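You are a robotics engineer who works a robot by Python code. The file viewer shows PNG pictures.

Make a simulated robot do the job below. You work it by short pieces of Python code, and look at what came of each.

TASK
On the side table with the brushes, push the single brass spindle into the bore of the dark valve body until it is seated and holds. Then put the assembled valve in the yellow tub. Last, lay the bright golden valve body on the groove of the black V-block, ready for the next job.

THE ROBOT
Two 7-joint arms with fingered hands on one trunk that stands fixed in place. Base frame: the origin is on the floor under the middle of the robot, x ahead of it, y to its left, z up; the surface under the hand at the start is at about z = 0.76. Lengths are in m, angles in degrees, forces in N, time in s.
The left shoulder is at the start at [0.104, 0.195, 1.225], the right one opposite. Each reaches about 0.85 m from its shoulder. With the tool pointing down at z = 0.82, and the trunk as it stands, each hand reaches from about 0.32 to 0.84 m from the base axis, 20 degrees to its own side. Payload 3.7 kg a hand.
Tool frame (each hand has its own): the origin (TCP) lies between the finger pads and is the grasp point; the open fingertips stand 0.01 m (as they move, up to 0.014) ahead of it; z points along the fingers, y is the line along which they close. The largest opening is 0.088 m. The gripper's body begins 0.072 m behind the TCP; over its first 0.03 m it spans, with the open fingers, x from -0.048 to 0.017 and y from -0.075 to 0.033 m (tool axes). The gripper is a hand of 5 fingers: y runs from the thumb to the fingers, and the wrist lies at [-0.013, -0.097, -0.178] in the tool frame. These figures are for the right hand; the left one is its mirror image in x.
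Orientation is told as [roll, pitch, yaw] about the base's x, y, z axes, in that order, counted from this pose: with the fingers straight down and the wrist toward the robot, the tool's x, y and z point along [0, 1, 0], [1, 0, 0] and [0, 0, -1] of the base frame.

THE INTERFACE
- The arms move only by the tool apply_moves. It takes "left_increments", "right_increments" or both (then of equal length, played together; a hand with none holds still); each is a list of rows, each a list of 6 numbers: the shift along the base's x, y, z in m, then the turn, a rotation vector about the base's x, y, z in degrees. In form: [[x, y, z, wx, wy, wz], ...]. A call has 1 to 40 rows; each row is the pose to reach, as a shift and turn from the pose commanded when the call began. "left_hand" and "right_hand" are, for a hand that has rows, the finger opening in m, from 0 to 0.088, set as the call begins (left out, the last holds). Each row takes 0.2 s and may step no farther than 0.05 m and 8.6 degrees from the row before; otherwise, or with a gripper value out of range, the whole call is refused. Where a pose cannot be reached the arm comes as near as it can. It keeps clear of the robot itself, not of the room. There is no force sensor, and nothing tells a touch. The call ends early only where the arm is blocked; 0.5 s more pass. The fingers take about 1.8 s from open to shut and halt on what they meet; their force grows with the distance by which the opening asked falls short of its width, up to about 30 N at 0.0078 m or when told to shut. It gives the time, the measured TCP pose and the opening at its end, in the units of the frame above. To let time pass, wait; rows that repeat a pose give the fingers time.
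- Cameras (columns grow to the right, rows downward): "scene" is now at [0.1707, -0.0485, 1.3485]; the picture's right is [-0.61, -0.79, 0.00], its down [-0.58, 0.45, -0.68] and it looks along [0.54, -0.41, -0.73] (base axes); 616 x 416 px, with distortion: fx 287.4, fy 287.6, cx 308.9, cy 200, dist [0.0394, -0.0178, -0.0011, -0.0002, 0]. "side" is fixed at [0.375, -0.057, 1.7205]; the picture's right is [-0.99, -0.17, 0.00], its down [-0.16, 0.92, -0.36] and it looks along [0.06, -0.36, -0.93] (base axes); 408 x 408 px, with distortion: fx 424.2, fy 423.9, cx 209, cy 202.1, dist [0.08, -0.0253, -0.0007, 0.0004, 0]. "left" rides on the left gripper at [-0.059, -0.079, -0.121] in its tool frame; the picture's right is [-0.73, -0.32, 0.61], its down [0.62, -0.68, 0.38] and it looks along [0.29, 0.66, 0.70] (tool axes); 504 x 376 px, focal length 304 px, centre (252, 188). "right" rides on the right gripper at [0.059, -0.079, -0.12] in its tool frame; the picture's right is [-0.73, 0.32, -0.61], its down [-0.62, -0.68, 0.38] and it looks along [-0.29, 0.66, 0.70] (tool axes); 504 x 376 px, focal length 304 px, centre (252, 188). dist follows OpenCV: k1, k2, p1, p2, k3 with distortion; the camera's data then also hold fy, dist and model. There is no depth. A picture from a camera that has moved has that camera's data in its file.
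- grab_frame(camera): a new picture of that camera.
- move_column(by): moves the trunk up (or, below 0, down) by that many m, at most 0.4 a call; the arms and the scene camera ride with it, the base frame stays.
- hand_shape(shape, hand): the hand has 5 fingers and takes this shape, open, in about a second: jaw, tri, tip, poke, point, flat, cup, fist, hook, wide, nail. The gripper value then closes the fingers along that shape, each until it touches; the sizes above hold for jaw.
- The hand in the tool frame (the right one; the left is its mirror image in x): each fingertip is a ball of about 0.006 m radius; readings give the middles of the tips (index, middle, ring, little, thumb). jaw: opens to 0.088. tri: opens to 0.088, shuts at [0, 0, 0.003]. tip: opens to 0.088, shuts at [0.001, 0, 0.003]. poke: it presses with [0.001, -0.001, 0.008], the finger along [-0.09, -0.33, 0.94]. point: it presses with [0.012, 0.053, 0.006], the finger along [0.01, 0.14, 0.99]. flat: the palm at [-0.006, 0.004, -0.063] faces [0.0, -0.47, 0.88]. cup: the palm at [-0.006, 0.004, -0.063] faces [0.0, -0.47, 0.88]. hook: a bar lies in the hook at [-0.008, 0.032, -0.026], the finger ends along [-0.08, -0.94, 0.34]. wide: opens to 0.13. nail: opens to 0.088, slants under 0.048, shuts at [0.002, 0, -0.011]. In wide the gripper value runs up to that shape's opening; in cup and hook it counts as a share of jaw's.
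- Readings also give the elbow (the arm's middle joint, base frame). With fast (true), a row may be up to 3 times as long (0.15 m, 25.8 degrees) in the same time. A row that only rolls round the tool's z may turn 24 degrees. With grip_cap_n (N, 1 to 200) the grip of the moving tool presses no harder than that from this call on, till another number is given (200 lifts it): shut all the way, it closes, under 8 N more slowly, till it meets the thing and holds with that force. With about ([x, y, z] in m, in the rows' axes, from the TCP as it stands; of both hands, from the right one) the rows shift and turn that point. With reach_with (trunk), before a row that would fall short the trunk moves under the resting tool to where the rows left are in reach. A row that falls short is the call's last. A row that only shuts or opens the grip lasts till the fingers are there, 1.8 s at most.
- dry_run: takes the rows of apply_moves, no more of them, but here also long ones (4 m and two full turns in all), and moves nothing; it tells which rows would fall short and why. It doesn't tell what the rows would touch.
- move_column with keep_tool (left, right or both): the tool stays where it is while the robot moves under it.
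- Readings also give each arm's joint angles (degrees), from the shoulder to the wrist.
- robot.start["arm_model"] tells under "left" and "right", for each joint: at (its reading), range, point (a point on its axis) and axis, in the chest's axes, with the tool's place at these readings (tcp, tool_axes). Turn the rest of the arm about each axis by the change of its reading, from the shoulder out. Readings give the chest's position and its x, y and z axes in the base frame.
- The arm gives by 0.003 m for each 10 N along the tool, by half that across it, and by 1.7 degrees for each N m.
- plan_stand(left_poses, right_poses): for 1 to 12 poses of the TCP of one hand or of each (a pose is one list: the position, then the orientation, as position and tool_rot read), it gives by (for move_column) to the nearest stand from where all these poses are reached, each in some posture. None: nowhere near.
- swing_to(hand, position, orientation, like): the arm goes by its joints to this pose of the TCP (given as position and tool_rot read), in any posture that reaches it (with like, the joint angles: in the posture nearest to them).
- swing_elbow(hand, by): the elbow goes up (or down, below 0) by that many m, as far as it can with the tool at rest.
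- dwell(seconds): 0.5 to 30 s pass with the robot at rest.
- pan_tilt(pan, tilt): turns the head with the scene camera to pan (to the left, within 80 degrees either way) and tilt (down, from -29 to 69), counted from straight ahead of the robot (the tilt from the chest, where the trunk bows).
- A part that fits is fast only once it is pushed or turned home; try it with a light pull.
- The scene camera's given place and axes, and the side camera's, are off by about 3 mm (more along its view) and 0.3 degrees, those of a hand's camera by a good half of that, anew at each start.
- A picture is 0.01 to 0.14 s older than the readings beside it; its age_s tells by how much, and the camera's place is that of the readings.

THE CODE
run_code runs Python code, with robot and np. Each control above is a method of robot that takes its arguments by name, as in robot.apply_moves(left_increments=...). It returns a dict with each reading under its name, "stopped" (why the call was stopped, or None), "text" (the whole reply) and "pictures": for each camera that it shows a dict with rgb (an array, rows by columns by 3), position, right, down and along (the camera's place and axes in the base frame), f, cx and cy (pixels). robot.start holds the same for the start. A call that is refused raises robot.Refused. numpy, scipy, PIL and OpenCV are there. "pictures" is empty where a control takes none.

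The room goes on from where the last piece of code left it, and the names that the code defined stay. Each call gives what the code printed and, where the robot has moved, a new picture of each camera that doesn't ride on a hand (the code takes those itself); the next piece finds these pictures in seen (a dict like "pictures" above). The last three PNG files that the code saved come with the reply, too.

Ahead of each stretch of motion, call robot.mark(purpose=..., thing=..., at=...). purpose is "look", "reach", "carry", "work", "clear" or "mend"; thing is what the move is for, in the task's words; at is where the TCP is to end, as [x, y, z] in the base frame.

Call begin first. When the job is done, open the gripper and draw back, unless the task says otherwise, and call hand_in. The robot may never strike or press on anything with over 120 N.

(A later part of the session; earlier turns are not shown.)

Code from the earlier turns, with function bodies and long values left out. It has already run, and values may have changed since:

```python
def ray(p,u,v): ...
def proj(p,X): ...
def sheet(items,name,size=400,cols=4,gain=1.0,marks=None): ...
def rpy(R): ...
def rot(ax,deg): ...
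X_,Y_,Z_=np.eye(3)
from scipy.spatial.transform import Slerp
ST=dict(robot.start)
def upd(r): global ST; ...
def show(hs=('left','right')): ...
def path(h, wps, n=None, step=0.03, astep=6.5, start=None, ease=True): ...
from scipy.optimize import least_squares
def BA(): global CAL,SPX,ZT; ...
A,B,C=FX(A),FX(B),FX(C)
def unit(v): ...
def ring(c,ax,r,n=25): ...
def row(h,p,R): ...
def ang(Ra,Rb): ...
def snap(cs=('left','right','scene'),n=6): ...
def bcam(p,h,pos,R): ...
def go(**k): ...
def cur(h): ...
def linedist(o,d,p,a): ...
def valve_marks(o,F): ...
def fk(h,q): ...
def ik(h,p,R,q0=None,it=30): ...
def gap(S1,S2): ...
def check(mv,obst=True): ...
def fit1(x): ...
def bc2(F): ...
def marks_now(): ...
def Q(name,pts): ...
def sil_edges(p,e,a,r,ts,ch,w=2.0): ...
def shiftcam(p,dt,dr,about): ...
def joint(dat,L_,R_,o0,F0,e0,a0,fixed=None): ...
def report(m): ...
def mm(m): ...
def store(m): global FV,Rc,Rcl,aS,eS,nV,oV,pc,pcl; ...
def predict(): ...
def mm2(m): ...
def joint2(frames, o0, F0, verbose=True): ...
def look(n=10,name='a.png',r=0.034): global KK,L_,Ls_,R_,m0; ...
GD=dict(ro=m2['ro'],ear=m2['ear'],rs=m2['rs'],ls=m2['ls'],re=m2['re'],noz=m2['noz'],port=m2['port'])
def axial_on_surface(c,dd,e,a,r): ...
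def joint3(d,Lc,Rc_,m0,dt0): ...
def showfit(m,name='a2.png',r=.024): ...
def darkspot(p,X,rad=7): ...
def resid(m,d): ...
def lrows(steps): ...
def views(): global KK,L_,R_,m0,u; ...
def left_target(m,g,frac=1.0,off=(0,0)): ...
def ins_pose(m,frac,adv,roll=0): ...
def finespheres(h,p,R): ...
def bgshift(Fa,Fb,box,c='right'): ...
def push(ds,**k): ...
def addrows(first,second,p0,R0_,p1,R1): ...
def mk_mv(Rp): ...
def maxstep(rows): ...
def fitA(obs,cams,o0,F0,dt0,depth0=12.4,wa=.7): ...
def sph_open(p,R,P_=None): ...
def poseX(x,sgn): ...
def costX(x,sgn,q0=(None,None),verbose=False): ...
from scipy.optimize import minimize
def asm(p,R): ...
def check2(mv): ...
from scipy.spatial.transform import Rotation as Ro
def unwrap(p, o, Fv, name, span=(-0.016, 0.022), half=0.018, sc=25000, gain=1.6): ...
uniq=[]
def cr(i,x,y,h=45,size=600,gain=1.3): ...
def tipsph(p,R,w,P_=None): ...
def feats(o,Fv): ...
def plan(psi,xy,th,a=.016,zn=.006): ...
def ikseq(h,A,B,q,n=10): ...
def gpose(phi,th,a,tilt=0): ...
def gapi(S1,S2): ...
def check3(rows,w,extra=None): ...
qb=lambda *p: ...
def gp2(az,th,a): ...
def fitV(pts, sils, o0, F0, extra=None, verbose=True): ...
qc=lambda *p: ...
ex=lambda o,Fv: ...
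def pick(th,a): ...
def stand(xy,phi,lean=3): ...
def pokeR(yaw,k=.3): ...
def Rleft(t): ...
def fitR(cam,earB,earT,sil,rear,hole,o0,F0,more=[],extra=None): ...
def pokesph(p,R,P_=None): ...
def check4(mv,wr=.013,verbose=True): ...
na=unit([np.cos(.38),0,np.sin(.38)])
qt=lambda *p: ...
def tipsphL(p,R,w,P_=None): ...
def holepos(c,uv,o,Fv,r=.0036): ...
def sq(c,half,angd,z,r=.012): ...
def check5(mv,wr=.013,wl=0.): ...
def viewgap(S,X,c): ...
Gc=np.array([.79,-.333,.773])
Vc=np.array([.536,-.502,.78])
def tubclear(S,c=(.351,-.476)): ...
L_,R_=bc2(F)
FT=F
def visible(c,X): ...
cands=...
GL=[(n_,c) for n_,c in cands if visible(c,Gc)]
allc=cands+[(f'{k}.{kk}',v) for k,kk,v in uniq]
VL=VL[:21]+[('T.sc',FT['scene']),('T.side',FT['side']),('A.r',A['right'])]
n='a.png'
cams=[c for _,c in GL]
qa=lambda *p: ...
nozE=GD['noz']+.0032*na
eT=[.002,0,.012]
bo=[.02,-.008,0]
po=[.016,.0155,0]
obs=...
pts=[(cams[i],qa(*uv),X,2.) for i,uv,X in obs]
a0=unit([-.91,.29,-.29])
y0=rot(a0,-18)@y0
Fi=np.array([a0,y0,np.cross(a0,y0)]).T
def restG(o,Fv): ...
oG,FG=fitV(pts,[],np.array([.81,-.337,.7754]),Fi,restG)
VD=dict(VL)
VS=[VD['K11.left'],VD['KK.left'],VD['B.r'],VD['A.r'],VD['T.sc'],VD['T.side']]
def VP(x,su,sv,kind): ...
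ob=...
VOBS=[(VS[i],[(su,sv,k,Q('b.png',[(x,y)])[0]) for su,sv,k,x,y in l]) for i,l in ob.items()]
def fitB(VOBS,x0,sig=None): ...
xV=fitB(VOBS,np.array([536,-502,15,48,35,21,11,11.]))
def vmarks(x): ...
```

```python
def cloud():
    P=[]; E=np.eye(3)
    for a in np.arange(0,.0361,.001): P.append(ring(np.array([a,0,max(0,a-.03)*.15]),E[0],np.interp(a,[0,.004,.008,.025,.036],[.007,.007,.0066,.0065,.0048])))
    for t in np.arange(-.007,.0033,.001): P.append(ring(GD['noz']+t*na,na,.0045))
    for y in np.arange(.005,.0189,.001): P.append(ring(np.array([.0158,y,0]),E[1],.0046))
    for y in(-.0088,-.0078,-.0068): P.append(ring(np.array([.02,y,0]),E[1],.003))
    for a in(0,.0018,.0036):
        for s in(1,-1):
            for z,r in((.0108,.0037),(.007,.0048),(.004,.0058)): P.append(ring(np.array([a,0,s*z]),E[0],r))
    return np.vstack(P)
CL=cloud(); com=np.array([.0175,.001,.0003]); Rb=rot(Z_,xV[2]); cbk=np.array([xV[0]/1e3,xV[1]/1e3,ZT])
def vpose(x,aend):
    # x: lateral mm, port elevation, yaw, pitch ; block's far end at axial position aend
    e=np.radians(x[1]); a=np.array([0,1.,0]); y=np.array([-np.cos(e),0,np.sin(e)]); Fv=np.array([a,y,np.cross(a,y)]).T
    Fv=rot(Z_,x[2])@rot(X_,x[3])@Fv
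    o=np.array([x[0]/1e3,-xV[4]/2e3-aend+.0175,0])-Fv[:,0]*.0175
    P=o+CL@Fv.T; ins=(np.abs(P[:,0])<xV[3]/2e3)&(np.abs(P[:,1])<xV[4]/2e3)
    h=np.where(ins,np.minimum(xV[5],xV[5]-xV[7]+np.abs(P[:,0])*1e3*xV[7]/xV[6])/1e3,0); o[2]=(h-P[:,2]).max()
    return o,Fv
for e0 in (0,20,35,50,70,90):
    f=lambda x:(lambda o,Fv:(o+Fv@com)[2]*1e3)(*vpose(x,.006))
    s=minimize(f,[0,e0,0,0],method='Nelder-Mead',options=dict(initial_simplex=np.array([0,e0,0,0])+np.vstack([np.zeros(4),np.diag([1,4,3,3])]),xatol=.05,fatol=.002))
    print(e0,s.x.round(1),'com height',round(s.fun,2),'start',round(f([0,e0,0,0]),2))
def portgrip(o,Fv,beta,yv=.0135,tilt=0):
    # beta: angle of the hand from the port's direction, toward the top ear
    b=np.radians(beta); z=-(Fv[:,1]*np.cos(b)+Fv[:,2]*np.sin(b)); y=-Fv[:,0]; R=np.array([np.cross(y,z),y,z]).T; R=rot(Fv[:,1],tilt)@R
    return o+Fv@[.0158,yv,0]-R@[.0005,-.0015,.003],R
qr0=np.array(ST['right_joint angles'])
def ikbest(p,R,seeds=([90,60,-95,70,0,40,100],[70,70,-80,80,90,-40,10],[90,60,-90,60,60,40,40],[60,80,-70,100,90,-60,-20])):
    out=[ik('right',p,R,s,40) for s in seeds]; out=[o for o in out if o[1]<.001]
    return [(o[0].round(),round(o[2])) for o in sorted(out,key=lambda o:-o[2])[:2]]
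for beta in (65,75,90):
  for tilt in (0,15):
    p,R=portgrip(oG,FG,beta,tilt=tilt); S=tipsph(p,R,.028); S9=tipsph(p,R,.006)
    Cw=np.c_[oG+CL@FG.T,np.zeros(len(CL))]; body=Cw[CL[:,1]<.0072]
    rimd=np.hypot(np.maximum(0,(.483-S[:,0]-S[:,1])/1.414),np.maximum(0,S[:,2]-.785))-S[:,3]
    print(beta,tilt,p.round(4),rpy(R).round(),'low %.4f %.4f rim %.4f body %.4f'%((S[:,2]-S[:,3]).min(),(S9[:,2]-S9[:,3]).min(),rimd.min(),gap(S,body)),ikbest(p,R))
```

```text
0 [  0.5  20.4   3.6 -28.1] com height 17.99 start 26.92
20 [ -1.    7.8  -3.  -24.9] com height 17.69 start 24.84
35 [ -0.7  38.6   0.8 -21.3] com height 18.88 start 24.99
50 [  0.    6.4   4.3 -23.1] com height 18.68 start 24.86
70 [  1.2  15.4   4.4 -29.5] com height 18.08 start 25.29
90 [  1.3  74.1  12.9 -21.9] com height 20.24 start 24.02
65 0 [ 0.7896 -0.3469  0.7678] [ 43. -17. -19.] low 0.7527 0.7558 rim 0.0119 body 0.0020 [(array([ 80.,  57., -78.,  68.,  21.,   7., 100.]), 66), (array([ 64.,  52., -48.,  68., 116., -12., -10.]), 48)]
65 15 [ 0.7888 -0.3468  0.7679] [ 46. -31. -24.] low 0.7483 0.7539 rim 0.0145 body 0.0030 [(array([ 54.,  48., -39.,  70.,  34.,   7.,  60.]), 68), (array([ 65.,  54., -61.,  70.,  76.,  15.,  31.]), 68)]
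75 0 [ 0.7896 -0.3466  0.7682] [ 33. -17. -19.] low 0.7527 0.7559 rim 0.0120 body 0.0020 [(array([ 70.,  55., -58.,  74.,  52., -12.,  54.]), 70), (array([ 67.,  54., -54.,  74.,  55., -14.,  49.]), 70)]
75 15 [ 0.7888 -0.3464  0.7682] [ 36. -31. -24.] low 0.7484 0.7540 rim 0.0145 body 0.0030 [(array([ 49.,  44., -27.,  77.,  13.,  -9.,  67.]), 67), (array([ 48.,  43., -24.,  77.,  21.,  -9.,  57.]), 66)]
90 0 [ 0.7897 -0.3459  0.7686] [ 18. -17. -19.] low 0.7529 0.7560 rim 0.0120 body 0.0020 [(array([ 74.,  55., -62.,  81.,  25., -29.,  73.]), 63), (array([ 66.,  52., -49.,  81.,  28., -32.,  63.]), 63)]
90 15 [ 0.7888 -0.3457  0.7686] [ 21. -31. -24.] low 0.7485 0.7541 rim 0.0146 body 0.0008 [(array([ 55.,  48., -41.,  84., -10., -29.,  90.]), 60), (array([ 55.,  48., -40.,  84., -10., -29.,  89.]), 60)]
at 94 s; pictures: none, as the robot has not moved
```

```python
def vpose(x,aend):
    e=np.radians(x[1]); a=np.array([0,1.,0]); y=np.array([-np.cos(e),0,np.sin(e)]); Fv=np.array([a,y,np.cross(a,y)]).T
    Fv=rot(Z_,x[2])@rot(X_,x[3])@Fv
    o=np.array([x[0]/1e3,-xV[4]/2e3-aend+.0175,0])-Fv[:,0]*.0175
    P=o+CL@Fv.T; ins=(np.abs(P[:,0])<xV[3]/2e3)&(np.abs(P[:,1])<xV[4]/2e3)
    h=np.where(ins,np.minimum(xV[5],xV[5]-xV[7]+np.abs(P[:,0])*1e3*xV[7]/xV[6])/1e3,0); o[2]+=(h-P[:,2]).max()
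    return o,Fv
for aend in(.0065,):
  for e0 in (0,20,35,50,70,90):
    f=lambda x:(lambda o,Fv:(o+Fv@com)[2]*1e3)(*vpose(x,aend))
    x=np.array([0,e0,0,0.])
    for rep in range(3): x=minimize(f,x,method='Nelder-Mead',options=dict(initial_simplex=x+np.vstack([np.zeros(4),np.diag([.7,3,2,2])]),xatol=.05,fatol=.002)).x
    print(e0,x.round(1),'com height',round(f(x),2))
for e in (10,20,30,40,50,60):
    g=lambda y:f([y[0],e,y[1],y[2]]); y=np.array([-1.,0,0])
    for rep in range(3): y=minimize(g,y,method='Nelder-Mead',options=dict(initial_simplex=y+np.vstack([np.zeros(3),np.diag([.7,2,2])]),xatol=.05,fatol=.002)).x
    print('fixed elevation',e,y.round(1),round(g(y),2),'| straight',round(min(f([l,e,0,0]) for l in np.arange(-3,3,.2)),2))
def portgrip(o,Fv,lean,yv=.0138,tip=(.002,0,-.009)):
    y=unit(np.cross(Fv[:,1],Z_)); y*=-np.sign(y@Fv[:,0]); hdir=unit(Fv[:,1]*[1,1,0]); z=-(Z_*np.cos(np.radians(lean))+hdir*np.sin(np.radians(lean))); R=np.array([np.cross(y,z),y,z]).T
    return o+Fv@[.0158,yv,0]-R@np.array(tip),R
oB,FB=vpose([-1.5,40,3,0],.0065); oB=cbk+Rb@oB; FB=Rb@FB
for lean in (5,12,20):
    p,R=portgrip(oG,FG,lean); o_=(oG-p)@R; F_=R.T@FG; R2=FB@F_.T; p2=oB-R2@o_
    print(lean,p.round(3),rpy(R).round(),ikbest(p,R),'\n    place',p2.round(3),rpy(R2).round(),R2[:,2].round(2),R2[:,1].round(2),ikbest(p2,R2),'turn',round(ang(R,R2)))
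```

```text
0 [-1.7 32.7  7.7  6.6] com height 22.85
20 [-1.6 28.3  8.1  7. ] com height 22.81
35 [-1.6 28.2  8.1  7. ] com height 22.82
50 [-1.6 42.1  8.   6.8] com height 22.94
70 [-1.6 66.3  8.1  7. ] com height 23.08
90 [ 0.3 94.3 -1.8  9.2] com height 23.49
fixed elevation 10 [ -0.2   4.1 -19.1] 24.65 | straight 25.0
fixed elevation 20 [-1.6  0.4 -9.3] 23.68 | straight 23.89
fixed elevation 30 [-1.6  8.1  7. ] 22.83 | straight 23.28
fixed elevation 40 [-1.6  7.9  6.8] 22.91 | straight 23.27
fixed elevation 50 [-1.6  7.8  6.7] 22.98 | straight 23.29
fixed elevation 60 [-1.6  8.1  7. ] 23.08 | straight 23.52
5 [ 0.789 -0.346  0.756] [  5.   0. -13.] [(array([ 89.,  49., -76.,  71.,  52., -45.,  48.]), 69), (array([ 82.,  48., -63.,  71.,  48., -49.,  43.]), 66)] 
    place [ 0.515 -0.513  0.787] [-54.  13. -83.] [-0.82  0.03 -0.57] [ 0.12 -0.97 -0.23] [(array([ 114.,   58., -122.,   74.,   75., -104.,   77.]), 11), (array([ 108.,   59., -112.,   74.,   70., -107.,   76.]), 8)] turn 84
12 [ 0.789 -0.345  0.756] [ 12.   0. -13.] [(array([ 80.,  49., -61.,  70.,  55., -44.,  40.]), 68), (array([ 86.,  50., -71.,  70.,  58., -41.,  43.]), 68)] 
    place [ 0.516 -0.512  0.786] [-47.  13. -83.] [-0.75  0.06 -0.66] [ 0.12 -0.97 -0.23] [(array([ 113.,   62., -116.,   79.,   72., -102.,   81.]), 13), (array([ 104.,   64., -103.,   79.,   66., -107.,   79.]), 8)] turn 84
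20 [ 0.79  -0.343  0.756] [ 20.   0. -13.] [(array([ 80.,  50., -61.,  68.,  67., -38.,  35.]), 66), (array([ 86.,  52., -73.,  68.,  71., -34.,  37.]), 66)] 
    place [ 0.516 -0.512  0.785] [-39.  13. -83.] [-0.65  0.1  -0.76] [ 0.12 -0.97 -0.23] [(array([ 108.,   68., -106.,   84.,   68., -101.,   85.]), 14), (array([  98.,   68.,  -93.,   84.,   63., -105.,   84.]), 10)] turn 84
at 94 s; pictures: none, as the robot has not moved
```

```python
pr,Rr=cur('right')
pGg,RGg=portgrip(oG,FG,18,tip=(.002,0,-.006)); preG=pGg+[0,0,.03]-RGg[:,2]*.004
sl=Slerp([0,1],Ro.from_matrix([Rr,RGg]))
p1=np.array([.385,-.466,.858]); R1=sl(.06).as_matrix()
rows1=path('right',[(pr+[0,0,.052],Rr),(p1,R1)],n=6)
rows2=path('right',[(np.array([.60,-.41,.865]),sl(.55).as_matrix()),(np.array([.765,-.355,.825]),sl(.95).as_matrix()),(preG,RGg)],start=(p1,R1),step=.036)
# the same as one list from here, for the dry run
allrows=rows1+[row('right',p1+np.array(b[:3]),Ro.from_rotvec(b[3:],degrees=True).as_matrix()@R1) for b in rows2]
print(len(rows1),len(rows2),maxstep(rows1),maxstep(rows2),preG)
for b in rows1: print('tub',tubclear(tipsph(pr+b[:3],Ro.from_rotvec(b[3:],degrees=True).as_matrix()@Rr,.04)).min().round(4),end=' ')
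print(); check5(dict(right_increments=allrows),wr=.04)
```

```text
6 16 (np.float64(0.019), np.float64(1.3)) (np.float64(0.032), np.float64(3.8)) [ 0.7891 -0.3459  0.793 ]
tub 0.0163 tub 0.0188 tub 0.0256 tub 0.0282 tub 0.0349 tub 0.0412 
[ 0.352 -0.476  0.787] gap 0.235 low 0.867 0.777 part 0.776 [101.   6. -85.  90. 107. -56. -42.] [ 112.  124. -117.  115.  -60.   39.  109.] 0.0 elbL [0.51 0.2  1.02]
[ 0.352 -0.476  0.806] gap 0.231 low 0.867 0.796 part 0.794 [101.   6. -85.  90. 107. -56. -42.] [ 110.  125. -112.  117.  -60.   41.  110.] 0.0 elbL [0.51 0.2  1.02]
[ 0.356 -0.475  0.823] gap 0.225 low 0.867 0.813 part 0.812 [101.   6. -85.  90. 107. -56. -42.] [ 108.  126. -108.  118.  -59.   42.  112.] 0.0 elbL [0.51 0.2  1.02]
[ 0.364 -0.472  0.838] gap 0.219 low 0.867 0.828 part 0.826 [101.   6. -85.  90. 107. -56. -42.] [ 106.  126. -105.  119.  -59.   42.  115.] 0.0 elbL [0.51 0.2  1.02]
[ 0.377 -0.468  0.851] gap 0.210 low 0.867 0.841 part 0.839 [101.   6. -85.  90. 107. -56. -42.] [ 104.  124. -101.  120.  -59.   42.  120.] 0.0 elbL [0.51 0.2  1.02]
[ 0.385 -0.466  0.858] gap 0.204 low 0.867 0.848 part 0.846 [101.   6. -85.  90. 107. -56. -42.] [103. 124. -99. 120. -59.  42. 122.] 0.0 elbL [0.51 0.2  1.02]
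[ 0.396 -0.463  0.858] gap 0.198 low 0.867 0.848 part 0.847 [101.   6. -85.  90. 107. -56. -42.] [102. 122. -98. 120. -60.  40. 125.] 0.0 elbL [0.51 0.2  1.02]
[ 0.417 -0.458  0.859] gap 0.188 low 0.867 0.849 part 0.847 [101.   6. -85.  90. 107. -56. -42.] [101. 119. -97. 120. -61.  38. 131.] 0.0 elbL [0.51 0.2  1.02]
[ 0.446 -0.45   0.86 ] gap 0.176 low 0.867 0.849 part 0.848 [101.   6. -85.  90. 107. -56. -42.] [ 98. 115. -94. 119. -64.  35. 140.] 0.0 elbL [0.51 0.2  1.03]
[ 0.477 -0.442  0.861] gap 0.169 low 0.867 0.850 part 0.849 [101.   6. -85.  90. 107. -56. -42.] [ 95. 110. -90. 117. -68.  33. 150.] 0.0 elbL [0.51 0.2  1.03]
[ 0.508 -0.434  0.862] gap 0.166 low 0.867 0.851 part 0.849 [101.   6. -85.  90. 107. -56. -42.] [ 92. 105. -85. 116. -73.  32. 160.] 0.0 elbL [0.51 0.2  1.03]
[ 0.539 -0.426  0.863] gap 0.154 low 0.867 0.852 part 0.849 [101.   6. -85.  90. 107. -56. -42.] [ 89. 101. -81. 113. -79.  32. 170.] 0.0 elbL [0.51 0.2  1.03]
[ 0.57  -0.418  0.864] gap 0.135 low 0.867 0.853 part 0.850 [101.   6. -85.  90. 107. -56. -42.] [ 88.  96. -77. 110. -84.  34. 172.] 0.0265 elbL [0.51 0.2  1.03]
[ 0.6   -0.409  0.863] gap 0.120 low 0.867 0.852 part 0.848 [101.   6. -85.  90. 107. -56. -42.] [ 88.  90. -75. 107. -89.  35. 172.] 0.0562 elbL [0.51 0.2  1.03]
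[ 0.63  -0.4    0.858] gap 0.107 low 0.867 0.847 part 0.842 [101.   6. -85.  90. 107. -56. -42.] [ 89.  85. -74. 103. -94.  37. 172.] 0.0828 elbL [0.51 0.2  1.03]
[ 0.66 -0.39  0.85] gap 0.099 low 0.867 0.840 part 0.835 [101.   6. -86.  90. 107. -56. -42.] [ 88.  80. -72.  99. -98.  38. 172.] 0.1057 elbL [0.51 0.2  1.03]
[ 0.689 -0.38   0.843] gap 0.101 low 0.867 0.833 part 0.827 [101.   6. -86.  90. 107. -56. -42.] [  86.   74.  -68.   94. -103.   41.  172.] 0.1242 elbL [0.51 0.2  1.03]
[ 0.719 -0.37   0.836] gap 0.111 low 0.867 0.826 part 0.819 [101.   6. -86.  90. 107. -56. -42.] [  82.   67.  -61.   89. -107.   44.  172.] 0.1371 elbL [0.51 0.2  1.03]
[ 0.748 -0.361  0.828] gap 0.128 low 0.867 0.818 part 0.811 [101.   6. -86.  90. 107. -56. -42.] [  76.   59.  -50.   83. -114.   49.  172.] 0.1421 elbL [0.51 0.2  1.03]
[ 0.771 -0.353  0.814] gap 0.114 low 0.867 0.804 part 0.796 [101.   6. -86.  90. 107. -56. -42.] [  69.   49.  -33.   77. -123.   57.  172.] 0.1309 elbL [0.51 0.2  1.03]
[ 0.783 -0.348  0.801] gap 0.076 low 0.867 0.791 part 0.783 [101.   6. -86.  90. 107. -56. -42.] [  63.   32.   -8.   74. -140.   67.  172.] 0.091 elbL [0.51 0.2  1.03]
[ 0.789 -0.346  0.793] gap 0.007 low 0.867 0.783 part 0.775 [101.   6. -86.  90. 107. -56. -42.] [  65.   11.   20.   72. -162.   76.  172.] 0.0217 elbL [0.51 0.2  1.03]
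right_increments 22 (np.float64(0.032), np.float64(3.8))
['every row is in reach']
at 94 s; pictures: scene, side
```

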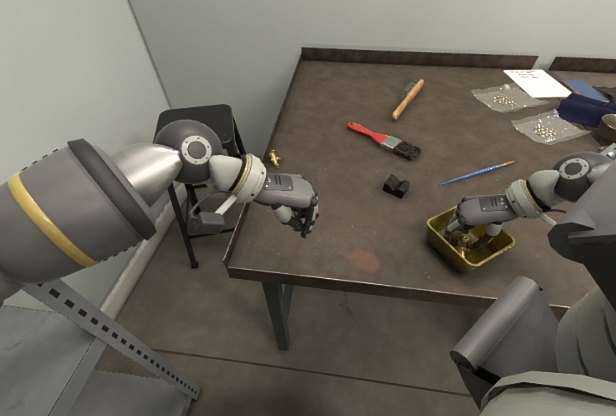

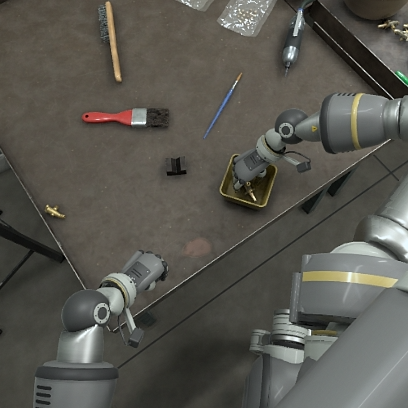

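```python
q1=ik('right',p1,R1,qr0,30)[0]; print(q1.round())
preG=pGg+[0,0,.036]-RGg[:,2]*.004
for seed in ([80,50,-61,68,67,-38,35],[95,55,-85,68,40,-38,60],[100,55,-100,68,20,-30,80]):
    q2,e,m,_=ik('right',preG,RGg,seed,30); print('end',q2.round(),round(e,4))
    for t in np.linspace(0,1,9):
        a,b,P_,_=fk('right',q1+(q2-q1)*t); S=tipsph(a,b,.05,P_); print('  ',a.round(3),rpy(b).round(),'low %.3f'%(S[:,2]-S[:,3]).min(),'elbow',P_[3].round(2))
```

```text
[ 105.  124. -100.  120.  -60.   43.  123.]
end [ 83.  53. -61.  73.  64. -44.  38.] 0.0
   [ 0.385 -0.466  0.858] [ 1. -0. 34.] low 0.848 elbow [ 0.03 -0.49  1.15]
   [ 0.478 -0.466  0.889] [ -4. -14.  34.] low 0.871 elbow [ 0.08 -0.51  1.15]
   [ 0.566 -0.468  0.92 ] [ -8. -25.  31.] low 0.897 elbow [ 0.13 -0.52  1.14]
   [ 0.644 -0.473  0.944] [ -9. -34.  24.] low 0.917 elbow [ 0.18 -0.53  1.13]
   [ 0.708 -0.477  0.952] [ -7. -38.  13.] low 0.923 elbow [ 0.23 -0.53  1.11]
   [ 0.756 -0.476  0.937] [ -0. -37.   0.] low 0.908 elbow [ 0.27 -0.52  1.09]
   [ 0.786 -0.458  0.9  ] [  6. -29. -10.] low 0.875 elbow [ 0.31 -0.5   1.06]
   [ 0.798 -0.415  0.849] [ 12. -16. -15.] low 0.830 elbow [ 0.35 -0.48  1.03]
   [ 0.789 -0.346  0.799] [ 18.  -0. -13.] low 0.789 elbow [ 0.38 -0.44  1.01]
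end [ 97.  55. -84.  73.  72. -36.  43.] 0.0
   [ 0.385 -0.466  0.858] [ 1. -0. 34.] low 0.848 elbow [ 0.03 -0.49  1.15]
   [ 0.469 -0.461  0.879] [ -1. -14.  32.] low 0.862 elbow [ 0.08 -0.51  1.14]
   [ 0.55  -0.461  0.901] [ -2. -24.  27.] low 0.878 elbow [ 0.12 -0.52  1.13]
   [ 0.623 -0.467  0.916] [ -1. -32.  19.] low 0.889 elbow [ 0.17 -0.53  1.12]
   [ 0.685 -0.472  0.917] [  3. -34.   9.] low 0.889 elbow [ 0.22 -0.53  1.11]
   [ 0.734 -0.469  0.902] [  7. -32.  -2.] low 0.876 elbow [ 0.27 -0.52  1.09]
   [ 0.769 -0.45   0.873] [ 11. -25. -10.] low 0.849 elbow [ 0.31 -0.5   1.08]
   [ 0.787 -0.41   0.835] [ 14. -14. -14.] low 0.817 elbow [ 0.35 -0.48  1.06]
   [ 0.789 -0.346  0.799] [ 18.   0. -13.] low 0.789 elbow [ 0.39 -0.45  1.04]
end [ 112.   54. -109.   73.   80.  -27.   48.] 0.0
   [ 0.385 -0.466  0.858] [ 1. -0. 34.] low 0.848 elbow [ 0.03 -0.49  1.15]
   [ 0.462 -0.451  0.87 ] [  3. -13.  31.] low 0.852 elbow [ 0.07 -0.51  1.14]
   [ 0.536 -0.446  0.881] [  5. -23.  25.] low 0.859 elbow [ 0.12 -0.52  1.13]
   [ 0.605 -0.448  0.887] [  9. -29.  16.] low 0.861 elbow [ 0.17 -0.53  1.12]
   [ 0.666 -0.449  0.882] [ 12. -30.   6.] low 0.856 elbow [ 0.22 -0.53  1.11]
   [ 0.716 -0.445  0.866] [ 15. -27.  -3.] low 0.842 elbow [ 0.27 -0.52  1.1 ]
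   [ 0.753 -0.429  0.844] [ 17. -20. -10.] low 0.823 elbow [ 0.32 -0.5   1.09]
   [ 0.778 -0.396  0.819] [ 17. -11. -13.] low 0.803 elbow [ 0.36 -0.48  1.09]
   [ 0.789 -0.346  0.799] [ 18.  -0. -13.] low 0.789 elbow [ 0.4  -0.45  1.09]
at 94 s; pictures: none, as the robot has not moved
```

```python
q2=ik('right',preG,RGg,[95,55,-85,68,40,-38,60],30)[0]
def arc(pa,Ra,pb,Rb_,qa_,qb_,n,k=1.):
    g=np.linspace(0,1,401); v=np.minimum(1,np.minimum(g+.05,1.03-g)/.22); c=np.r_[0,np.cumsum((v[1:]+v[:-1])/2)]; ts=np.interp(np.arange(1,n+1)/n,g,c/c[-1])
    A0=fk('right',qa_); A1=fk('right',qb_); out=[]
    for t in ts:
        a,b,_,_=fk('right',qa_+(qb_-qa_)*t); a=a+(pa-A0[0])*(1-t)+(pb-A1[0])*t; lin=pa+(pb-pa)*t
        cR=Ro.from_matrix(Ra@A0[1].T).as_rotvec()*(1-t)+Ro.from_matrix(Rb_@A1[1].T).as_rotvec()*t
        out.append((lin+(a-lin)*k,Ro.from_rotvec(cR).as_matrix()@b))
    return out
W2=arc(p1,R1,preG,RGg,q1,q2,18)
rel=lambda P,p0,R0_:[[float(v) for v in np.r_[p-p0,Ro.from_matrix(R@R0_.T).as_rotvec(degrees=True)]] for p,R in P]
print(maxstep(rel(W2,p1,R1)))
o_=(oG-pGg)@RGg; F_=RGg.T@FG; oB,FB=vpose([-1.5,36,5,3],.0065); oB=cbk+Rb@oB; FB=Rb@FB
RB_=FB@F_.T; pB=oB-RB_@o_; print(pB,rpy(RB_))
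sl=Slerp([0,1],Ro.from_matrix([RGg,RB_]))
W3=[(pGg,RGg),(pGg+[0,0,.04],RGg)]+[(pGg+(pB-pGg)*t+[0,0,.04*(1-t)+.02*t],sl(t).as_matrix()) for t in np.linspace(.125,1,8)]+[(pB,RB_)]
allrows=rows1+rel(W2+W3,pr,Rr); print(len(allrows))
print(robot.dry_run(right_increments=allrows)['text'])
```

```text
(np.float64(0.044), np.float64(6.6))
[ 0.5182 -0.5131  0.7867] [-37.5215  17.0278 -79.8241]
35
every row is in reach
right fingertips at the last pose, as now bent (base frame): [[0.521, -0.536, 0.776], [0.538, -0.517, 0.822], [0.532, -0.52, 0.836], [0.528, -0.522, 0.845], [0.512, -0.488, 0.792]]
at 94 s; pictures: scene, side
```

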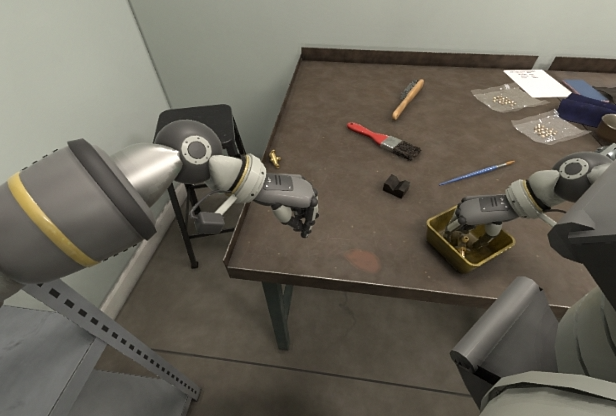

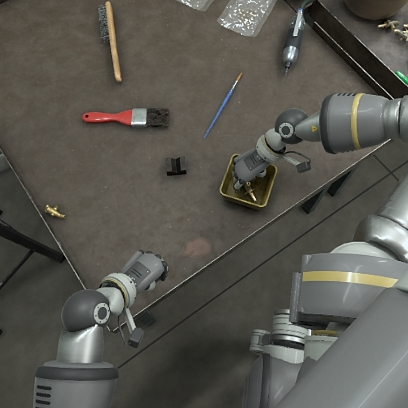

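```python
robot.mark(purpose='clear',thing='assembled valve in the yellow tub',at=[float(v) for v in p1])
r=go(right_increments=rows1)
robot.mark(purpose='reach',thing='bright golden valve body',at=[float(v) for v in pGg])
r=upd(robot.hand_shape(shape='nail',hand='right'))
Ft=snap(('right',),3); Rtub=bcam(Ft['right'],'right',*cur('right'))
rows2=rel(W2,*cur('right'))
r=go(right_increments=rows2,right_hand=.020); show(); print(ST['right_fingertips'])
F=snap(('right','scene','side'),6); pr,Rr=cur('right'); R_=bcam(F['right'],'right',pr,Rr); tr=np.array(ST['right_fingertips'])@Rr.T+pr
cg=oG+FG@[.02,.004,0]
sheet([(R_,cg,.04)],'a.png',size=1000,cols=1,gain=1.2)
sheet([(R_,cg,.045),(F['scene'],cg,.06),(Rtub,np.array([.351,-.476,.77]),.07)],'b.png',size=600,cols=3,gain=1.3,marks=valve_marks(oG,FG)+[(tr[0],'white'),(tr[4],'white')])
```

```text
t 102.3 stopped None
left [0.4922, -0.2061, 0.8777] [-4.5, -11.7, -116.6] 0.0 tip J [100.8, 6.0, -85.0, 90.2, 107.2, -56.3, -42.4] elb [0.5076, 0.1991, 1.0243]
right [0.7896, -0.3454, 0.7992] [18.0, -0.4, -13.6] 0.021 nail J [87.2, 54.1, -68.4, 73.3, 66.0, -41.0, 40.8] elb [0.3798, -0.446, 1.0166]
[[0.0021, 0.0152, -0.0098], [-0.0077, -0.0037, -0.0393], [-0.0205, -0.006, -0.0461], [-0.0317, -0.0068, -0.0504], [0.0006, -0.0174, -0.012]]
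at 102 s; pictures: scene, side, a.png, b.png
```

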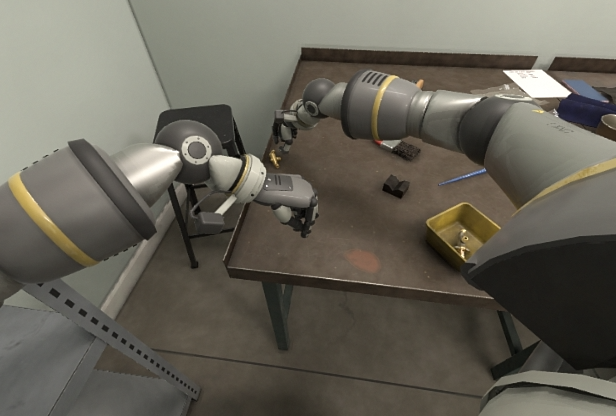

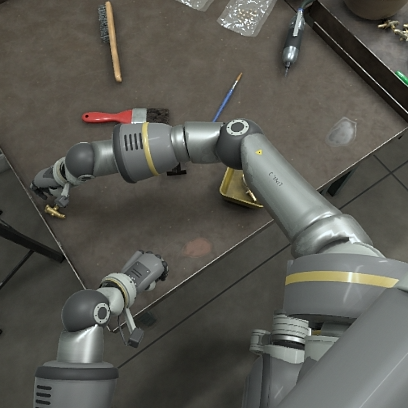

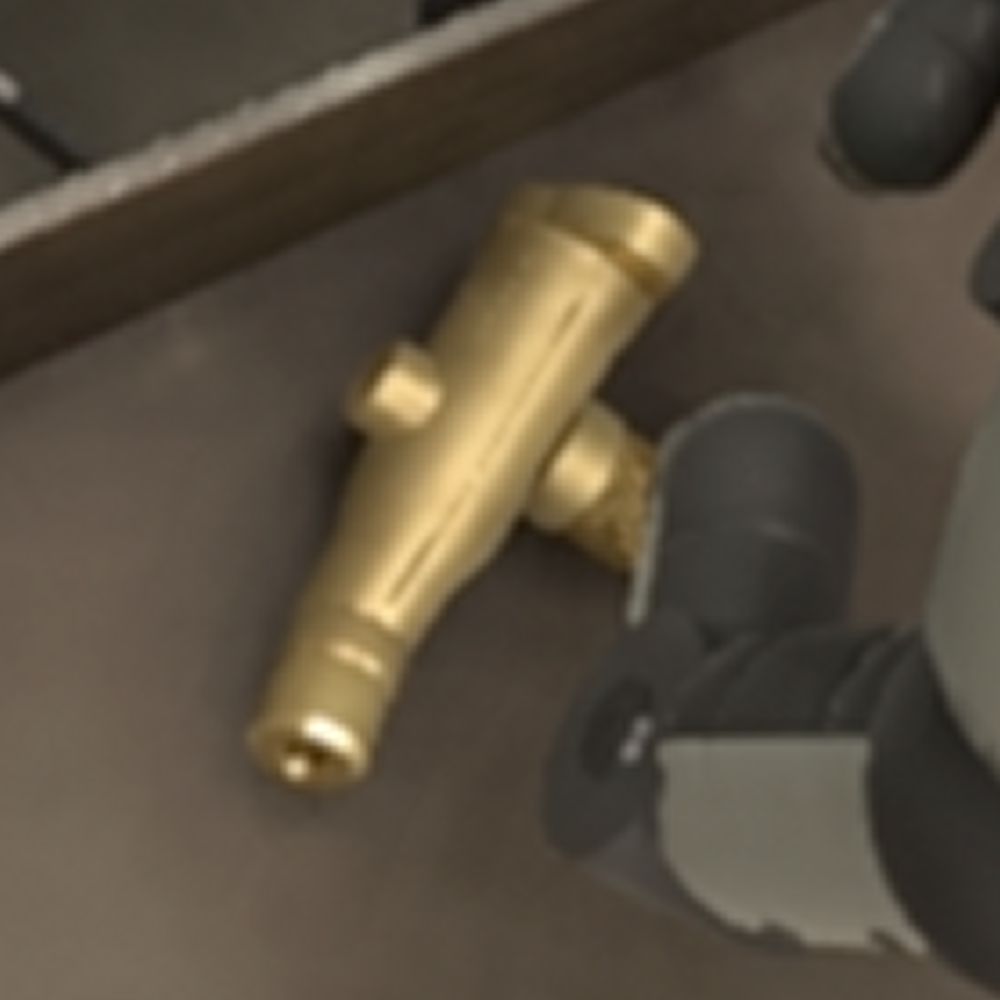

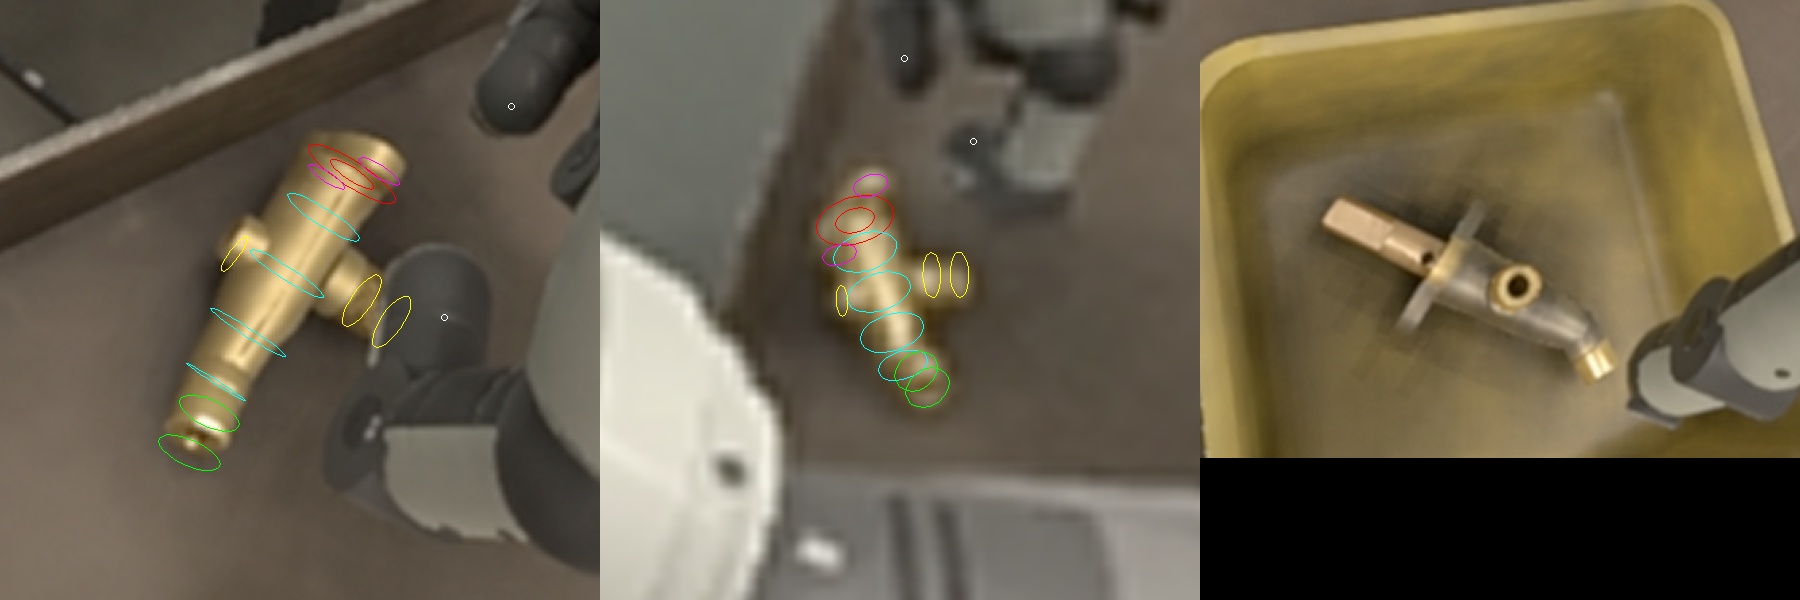

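```python
qa=lambda *p:Q('a.png',[p])[0]
pts=[(R_,qa(303,763),nozE,.5),(R_,qa(372,385),[.02,-.0088,0],.8),(R_,qa(655,222),[.0018,0,.0143],1.)]
sils=[(R_,qa(*p),.0067,.4) for p in((470,275),(440,330),(630,345),(603,385),(355,475),(515,520))]
psil=[qa(*p) for p in((605,403),(650,440),(535,525),(620,568))]
ex2=lambda o,Fv:list(restG(o,Fv))+[(linedist(*ray(R_,*uv),o+Fv@[.0158,0,0],Fv[:,1])-.0046)*1e3/.4 for uv in psil]
oG,FG=fitV(pts,sils,oG,FG,ex2); print(oG,FG.T.round(3))
sheet([(R_,cg,.04)],'b.png',size=900,cols=1,gain=1.2,marks=valve_marks(oG,FG)+[(ring(oG+FG@[.0158,.0188,0],FG[:,1],.0045),'white')])
pc=oG+FG@[.0158,.0145,0]; print('port point',pc,'height',pc[2]-ZT)
p_,R__=portgrip(oG,FG,18); print(rpy(R__),rpy(Rr),'port dir in tool',(Rr.T@FG).T.round(2))
```

```text
rms 0.97 x [ 2.1  0.6 -0.3 -0.6  0.9  1. ] sd [0.3 0.3 0.4 1.9 1.3 0.9]
[-0.2  0.3  0.3  0.5 -0.4  2.1  1.2  0.2  0.9  0.4 -1.3 -0.7 -0.4  0.4
  0.7  1.7  0.8  3.   0.6  0.   0.  -0.  -0.   0.   0. ]
[ 0.8089 -0.3361  0.7739] [[-0.917  0.289 -0.275]
 [-0.207 -0.934 -0.29 ]
 [-0.341 -0.209  0.917]]
port point [ 0.7914 -0.3451  0.7653] height 0.005692291147411321
[ 18.       0.     -12.5108] [ 18.       0.     -13.2584] port dir in tool [[-0.02 -0.96  0.28]
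 [-1.    0.01 -0.02]
 [ 0.02 -0.28 -0.96]]
at 102 s; pictures: b.png
```

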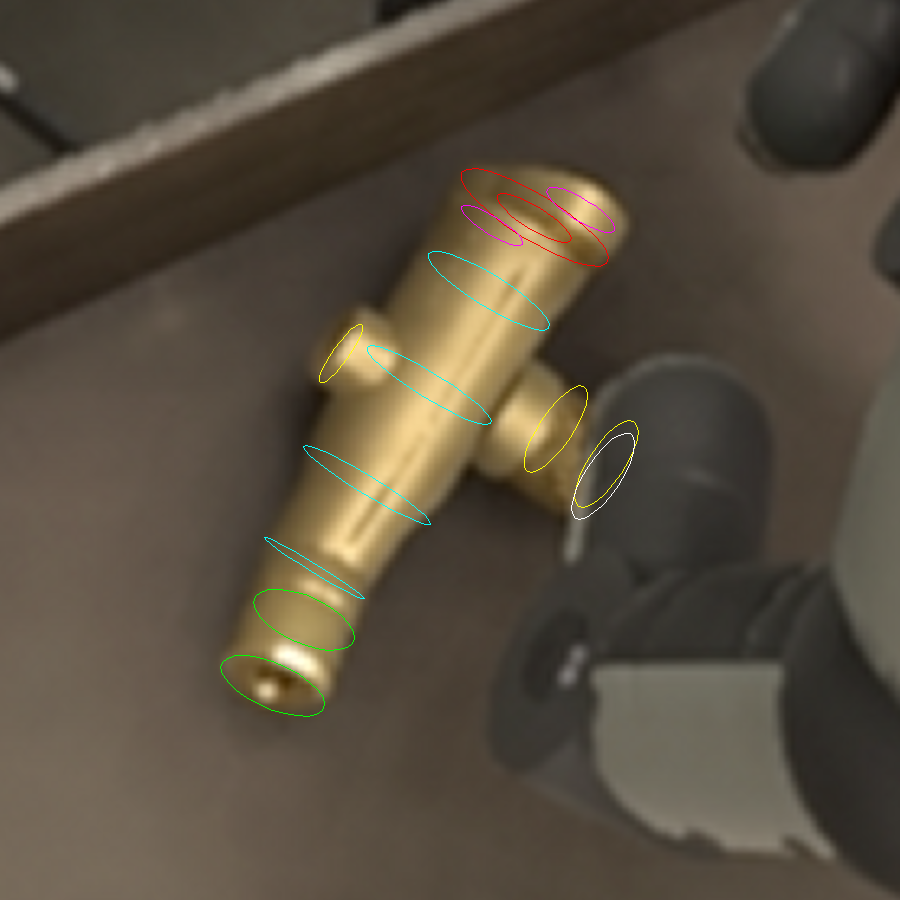

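```python
tm=(np.array(ST['right_fingertips'][0])+np.array(ST['right_fingertips'][4]))/2
RGg=rot(Z_,3)@Rr; pcz=pc.copy(); pcz[2]=ZT+.0050; pcz+=unit(FG[:,1]*[1,1,0])*.0002
pGg=pcz-RGg@np.array([tm[0],-.0008,tm[2]]); print(pGg,(pGg-pr)*1e3)
rows=path('right',[(pGg+[0,0,.018],RGg),(pGg,RGg)],n=6,step=.012)
robot.mark(purpose='reach',thing='bright golden valve body',at=[float(v) for v in pGg])
r=go(right_increments=rows); show(); print(ST['right_fingertips'])
F=snap(('right','scene'),4); pr,Rr=cur('right'); R_=bcam(F['right'],'right',pr,Rr); tr=np.array(ST['right_fingertips'])@Rr.T+pr
print('lag',(np.array(ST['right_position'])-pr)*1e3)
sheet([(R_,cg,.04),(F['scene'],cg,.05)],'b.png',size=900,cols=2,gain=1.2,marks=valve_marks(oG,FG)+[(tr[0],'white'),(tr[4],'white')])
```

```text
[ 0.7925 -0.3434  0.7539] [  3.3535   2.5249 -45.1168]
t 103.9 stopped None
left [0.4918, -0.2061, 0.8781] [-4.3, -11.7, -116.7] 0.0 tip J [100.8, 6.0, -85.0, 90.1, 107.2, -56.3, -42.5] elb [0.5076, 0.1991, 1.0243]
right [0.7925, -0.3438, 0.7554] [17.9, -0.4, -10.2] 0.021 nail J [84.0, 50.0, -68.1, 65.4, 71.2, -36.1, 30.4] elb [0.3886, -0.4318, 1.0]
[[0.0012, 0.016, -0.0108], [-0.0077, -0.0037, -0.0393], [-0.0205, -0.006, -0.0461], [-0.0317, -0.0068, -0.0504], [0.0008, -0.0158, -0.0115]]
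lag [-0.0011 -0.4435  1.5295]
at 104 s; pictures: scene, side, b.png
```

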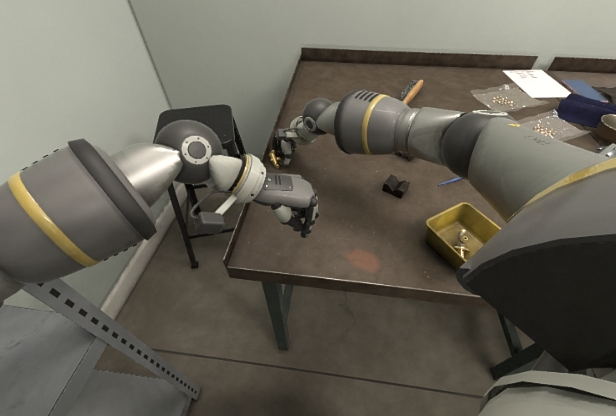

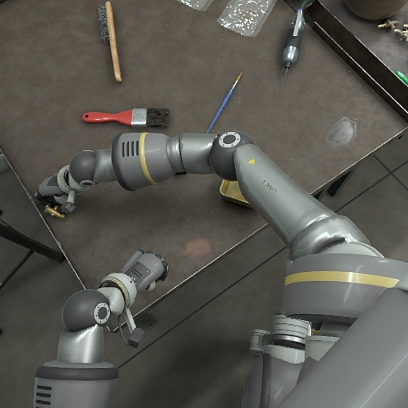

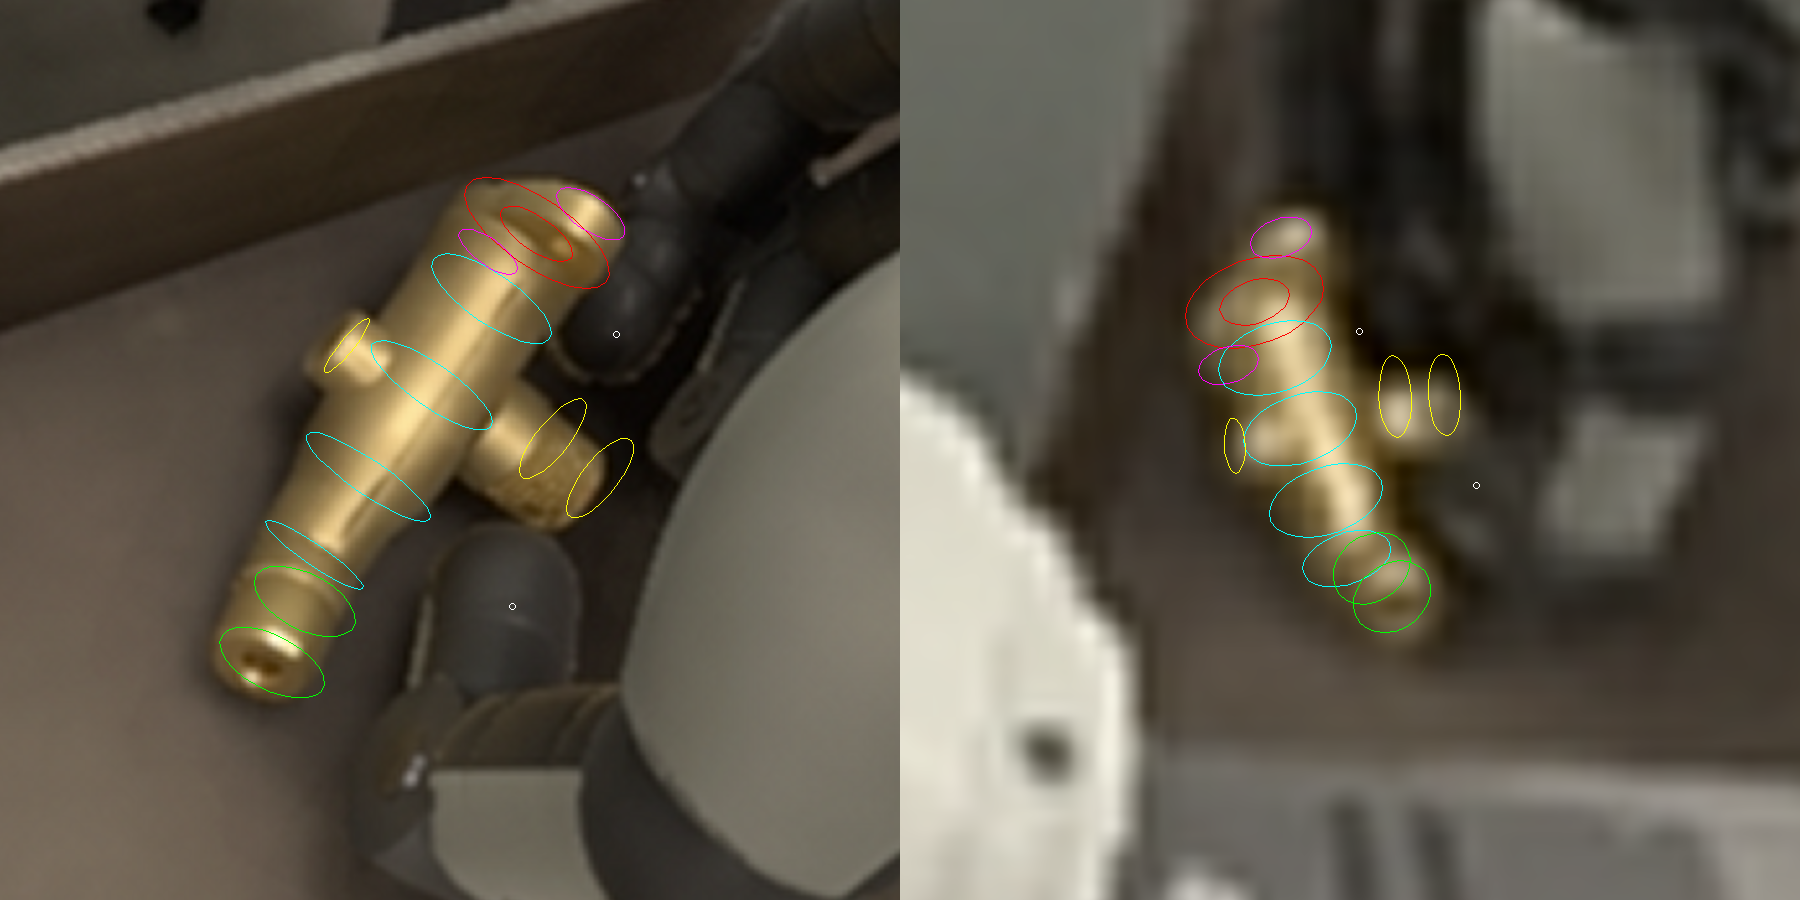

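```python
sh=-unit(FG[:,1]*[1,1,0])*.0013+np.array([0,0,.0003])
r=go(right_increments=[[float(v) for v in sh]+[0,0,0]]*6,right_hand=0,grip_cap_n=7); print(ST['right_grip_width'],ST['right_fingertips'][0],ST['right_fingertips'][4],ST['time_s'])
F=snap(('right',),2); pr,Rr=cur('right'); R_=bcam(F['right'],'right',pr,Rr)
sheet([(R_,cg,.04)],'b.png',size=800,cols=1,gain=1.2,marks=valve_marks(oG,FG))
```

```text
0.0053 [0.0034, 0.0064, -0.0098] [0.0018, -0.012, -0.0112] 105.5
at 105 s; pictures: scene, side, b.png
```

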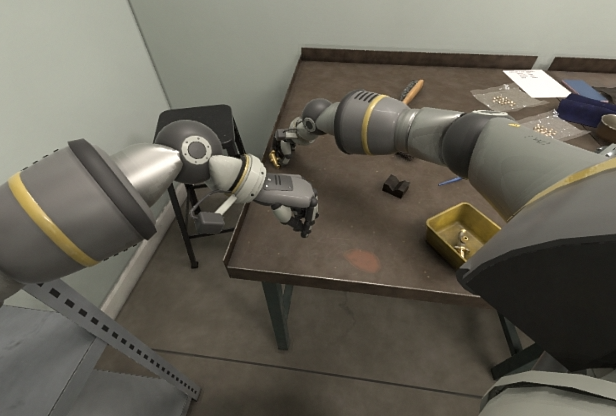

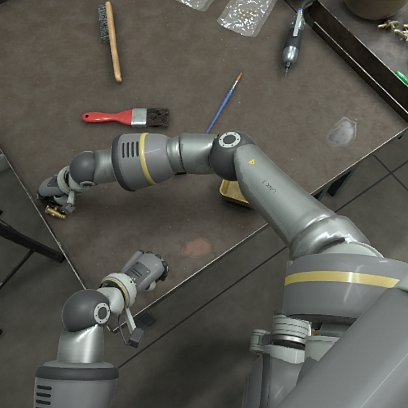

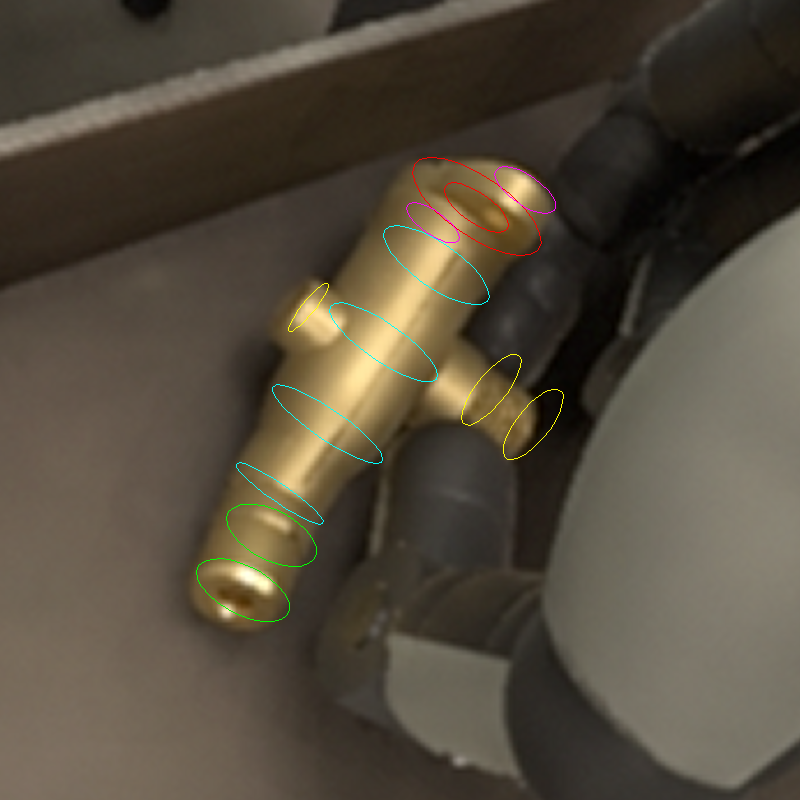

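```python
import inspect
p,R=cur('right'); print(p,rpy(R))
print(oG,FG)
print(xV,cbk,Rb)
print(GD)
show()
```

```text
[ 0.7928 -0.3421  0.7542] [ 18.       0.     -10.2584]
[ 0.8089 -0.3361  0.7739] [[-0.917  -0.2073 -0.3407]
 [ 0.2888 -0.9344 -0.2085]
 [-0.2751 -0.2896  0.9167]]
[ 532.687  -499.7866   15.8276   46.7288   36.6377   22.0465   10.9714
   10.7483] [ 0.5327 -0.4998  0.7597] [[ 0.9621 -0.2727  0.    ]
 [ 0.2727  0.9621  0.    ]
 [ 0.      0.      1.    ]]
{'ro': np.float64(0.006937150075375353), 'ear': np.float64(0.01082144045248708), 'rs': 0.0036, 'ls': np.float64(0.0371481898183151), 're': np.float64(0.003667629920147804), 'noz': array([0.0428, 0.0006, 0.0046]), 'port': array([0.016 , 0.0188, 0.0003]), 'hole': np.float64(0.014741874827808027)}
t 105.5 stopped None
left [0.4919, -0.2061, 0.8779] [-4.4, -11.7, -116.7] 0.0 tip J [100.8, 6.0, -85.0, 90.2, 107.2, -56.3, -42.4] elb [0.5076, 0.1991, 1.0243]
right [0.7923, -0.3437, 0.7551] [17.9, -0.4, -10.2] 0.0053 nail J [84.0, 50.0, -68.1, 65.7, 70.8, -36.1, 30.9] elb [0.3886, -0.4318, 1.0]
at 105 s; pictures: none, as the robot has not moved
```

```python
pG0,RG0=cur('right')
FB4=snap(('right',),4); cB4=bcam(FB4['right'],'right',pG0,RG0)
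oB,FB=vpose([-1.5,36,5,3],.0065); oB=cbk+Rb@oB; FB=Rb@FB
robot.mark(purpose='carry',thing='golden valve body',at=[0.518,-0.513,0.787])
rows=[[0,0,z,0,0,0] for z in (0.003,0.009,0.017,0.025,0.035,0.046,0.054)]
r=go(right_increments=rows)
show()
F=snap(('right','scene','side'),4); cR=bcam(F['right'],'right',*cur('right'))
p,R=cur('right')
o_=(oG-(pG0+[0,0,.0012]))@RG0; F_=RG0.T@FG
oN=p+R@o_; FN=R@F_
sheet([(cB4,oG+FG[:,0]*.015,.05),(cR,oN+FN[:,0]*.015,.05),(F['scene'],oN,.08),(F['side'],oN,.08)],'a.png',size=600,cols=2)
```

```text
t 107.4 stopped None
left [0.4922, -0.2062, 0.8775] [-4.4, -11.7, -116.6] 0.0 tip J [100.8, 6.0, -85.0, 90.2, 107.2, -56.3, -42.4] elb [0.5076, 0.1991, 1.0243]
right [0.793, -0.3434, 0.8071] [17.9, -0.4, -10.2] 0.0028 nail J [87.4, 53.2, -66.3, 71.6, 69.9, -42.5, 33.7] elb [0.3851, -0.4455, 1.0189]
at 107 s; pictures: scene, side, a.png
```

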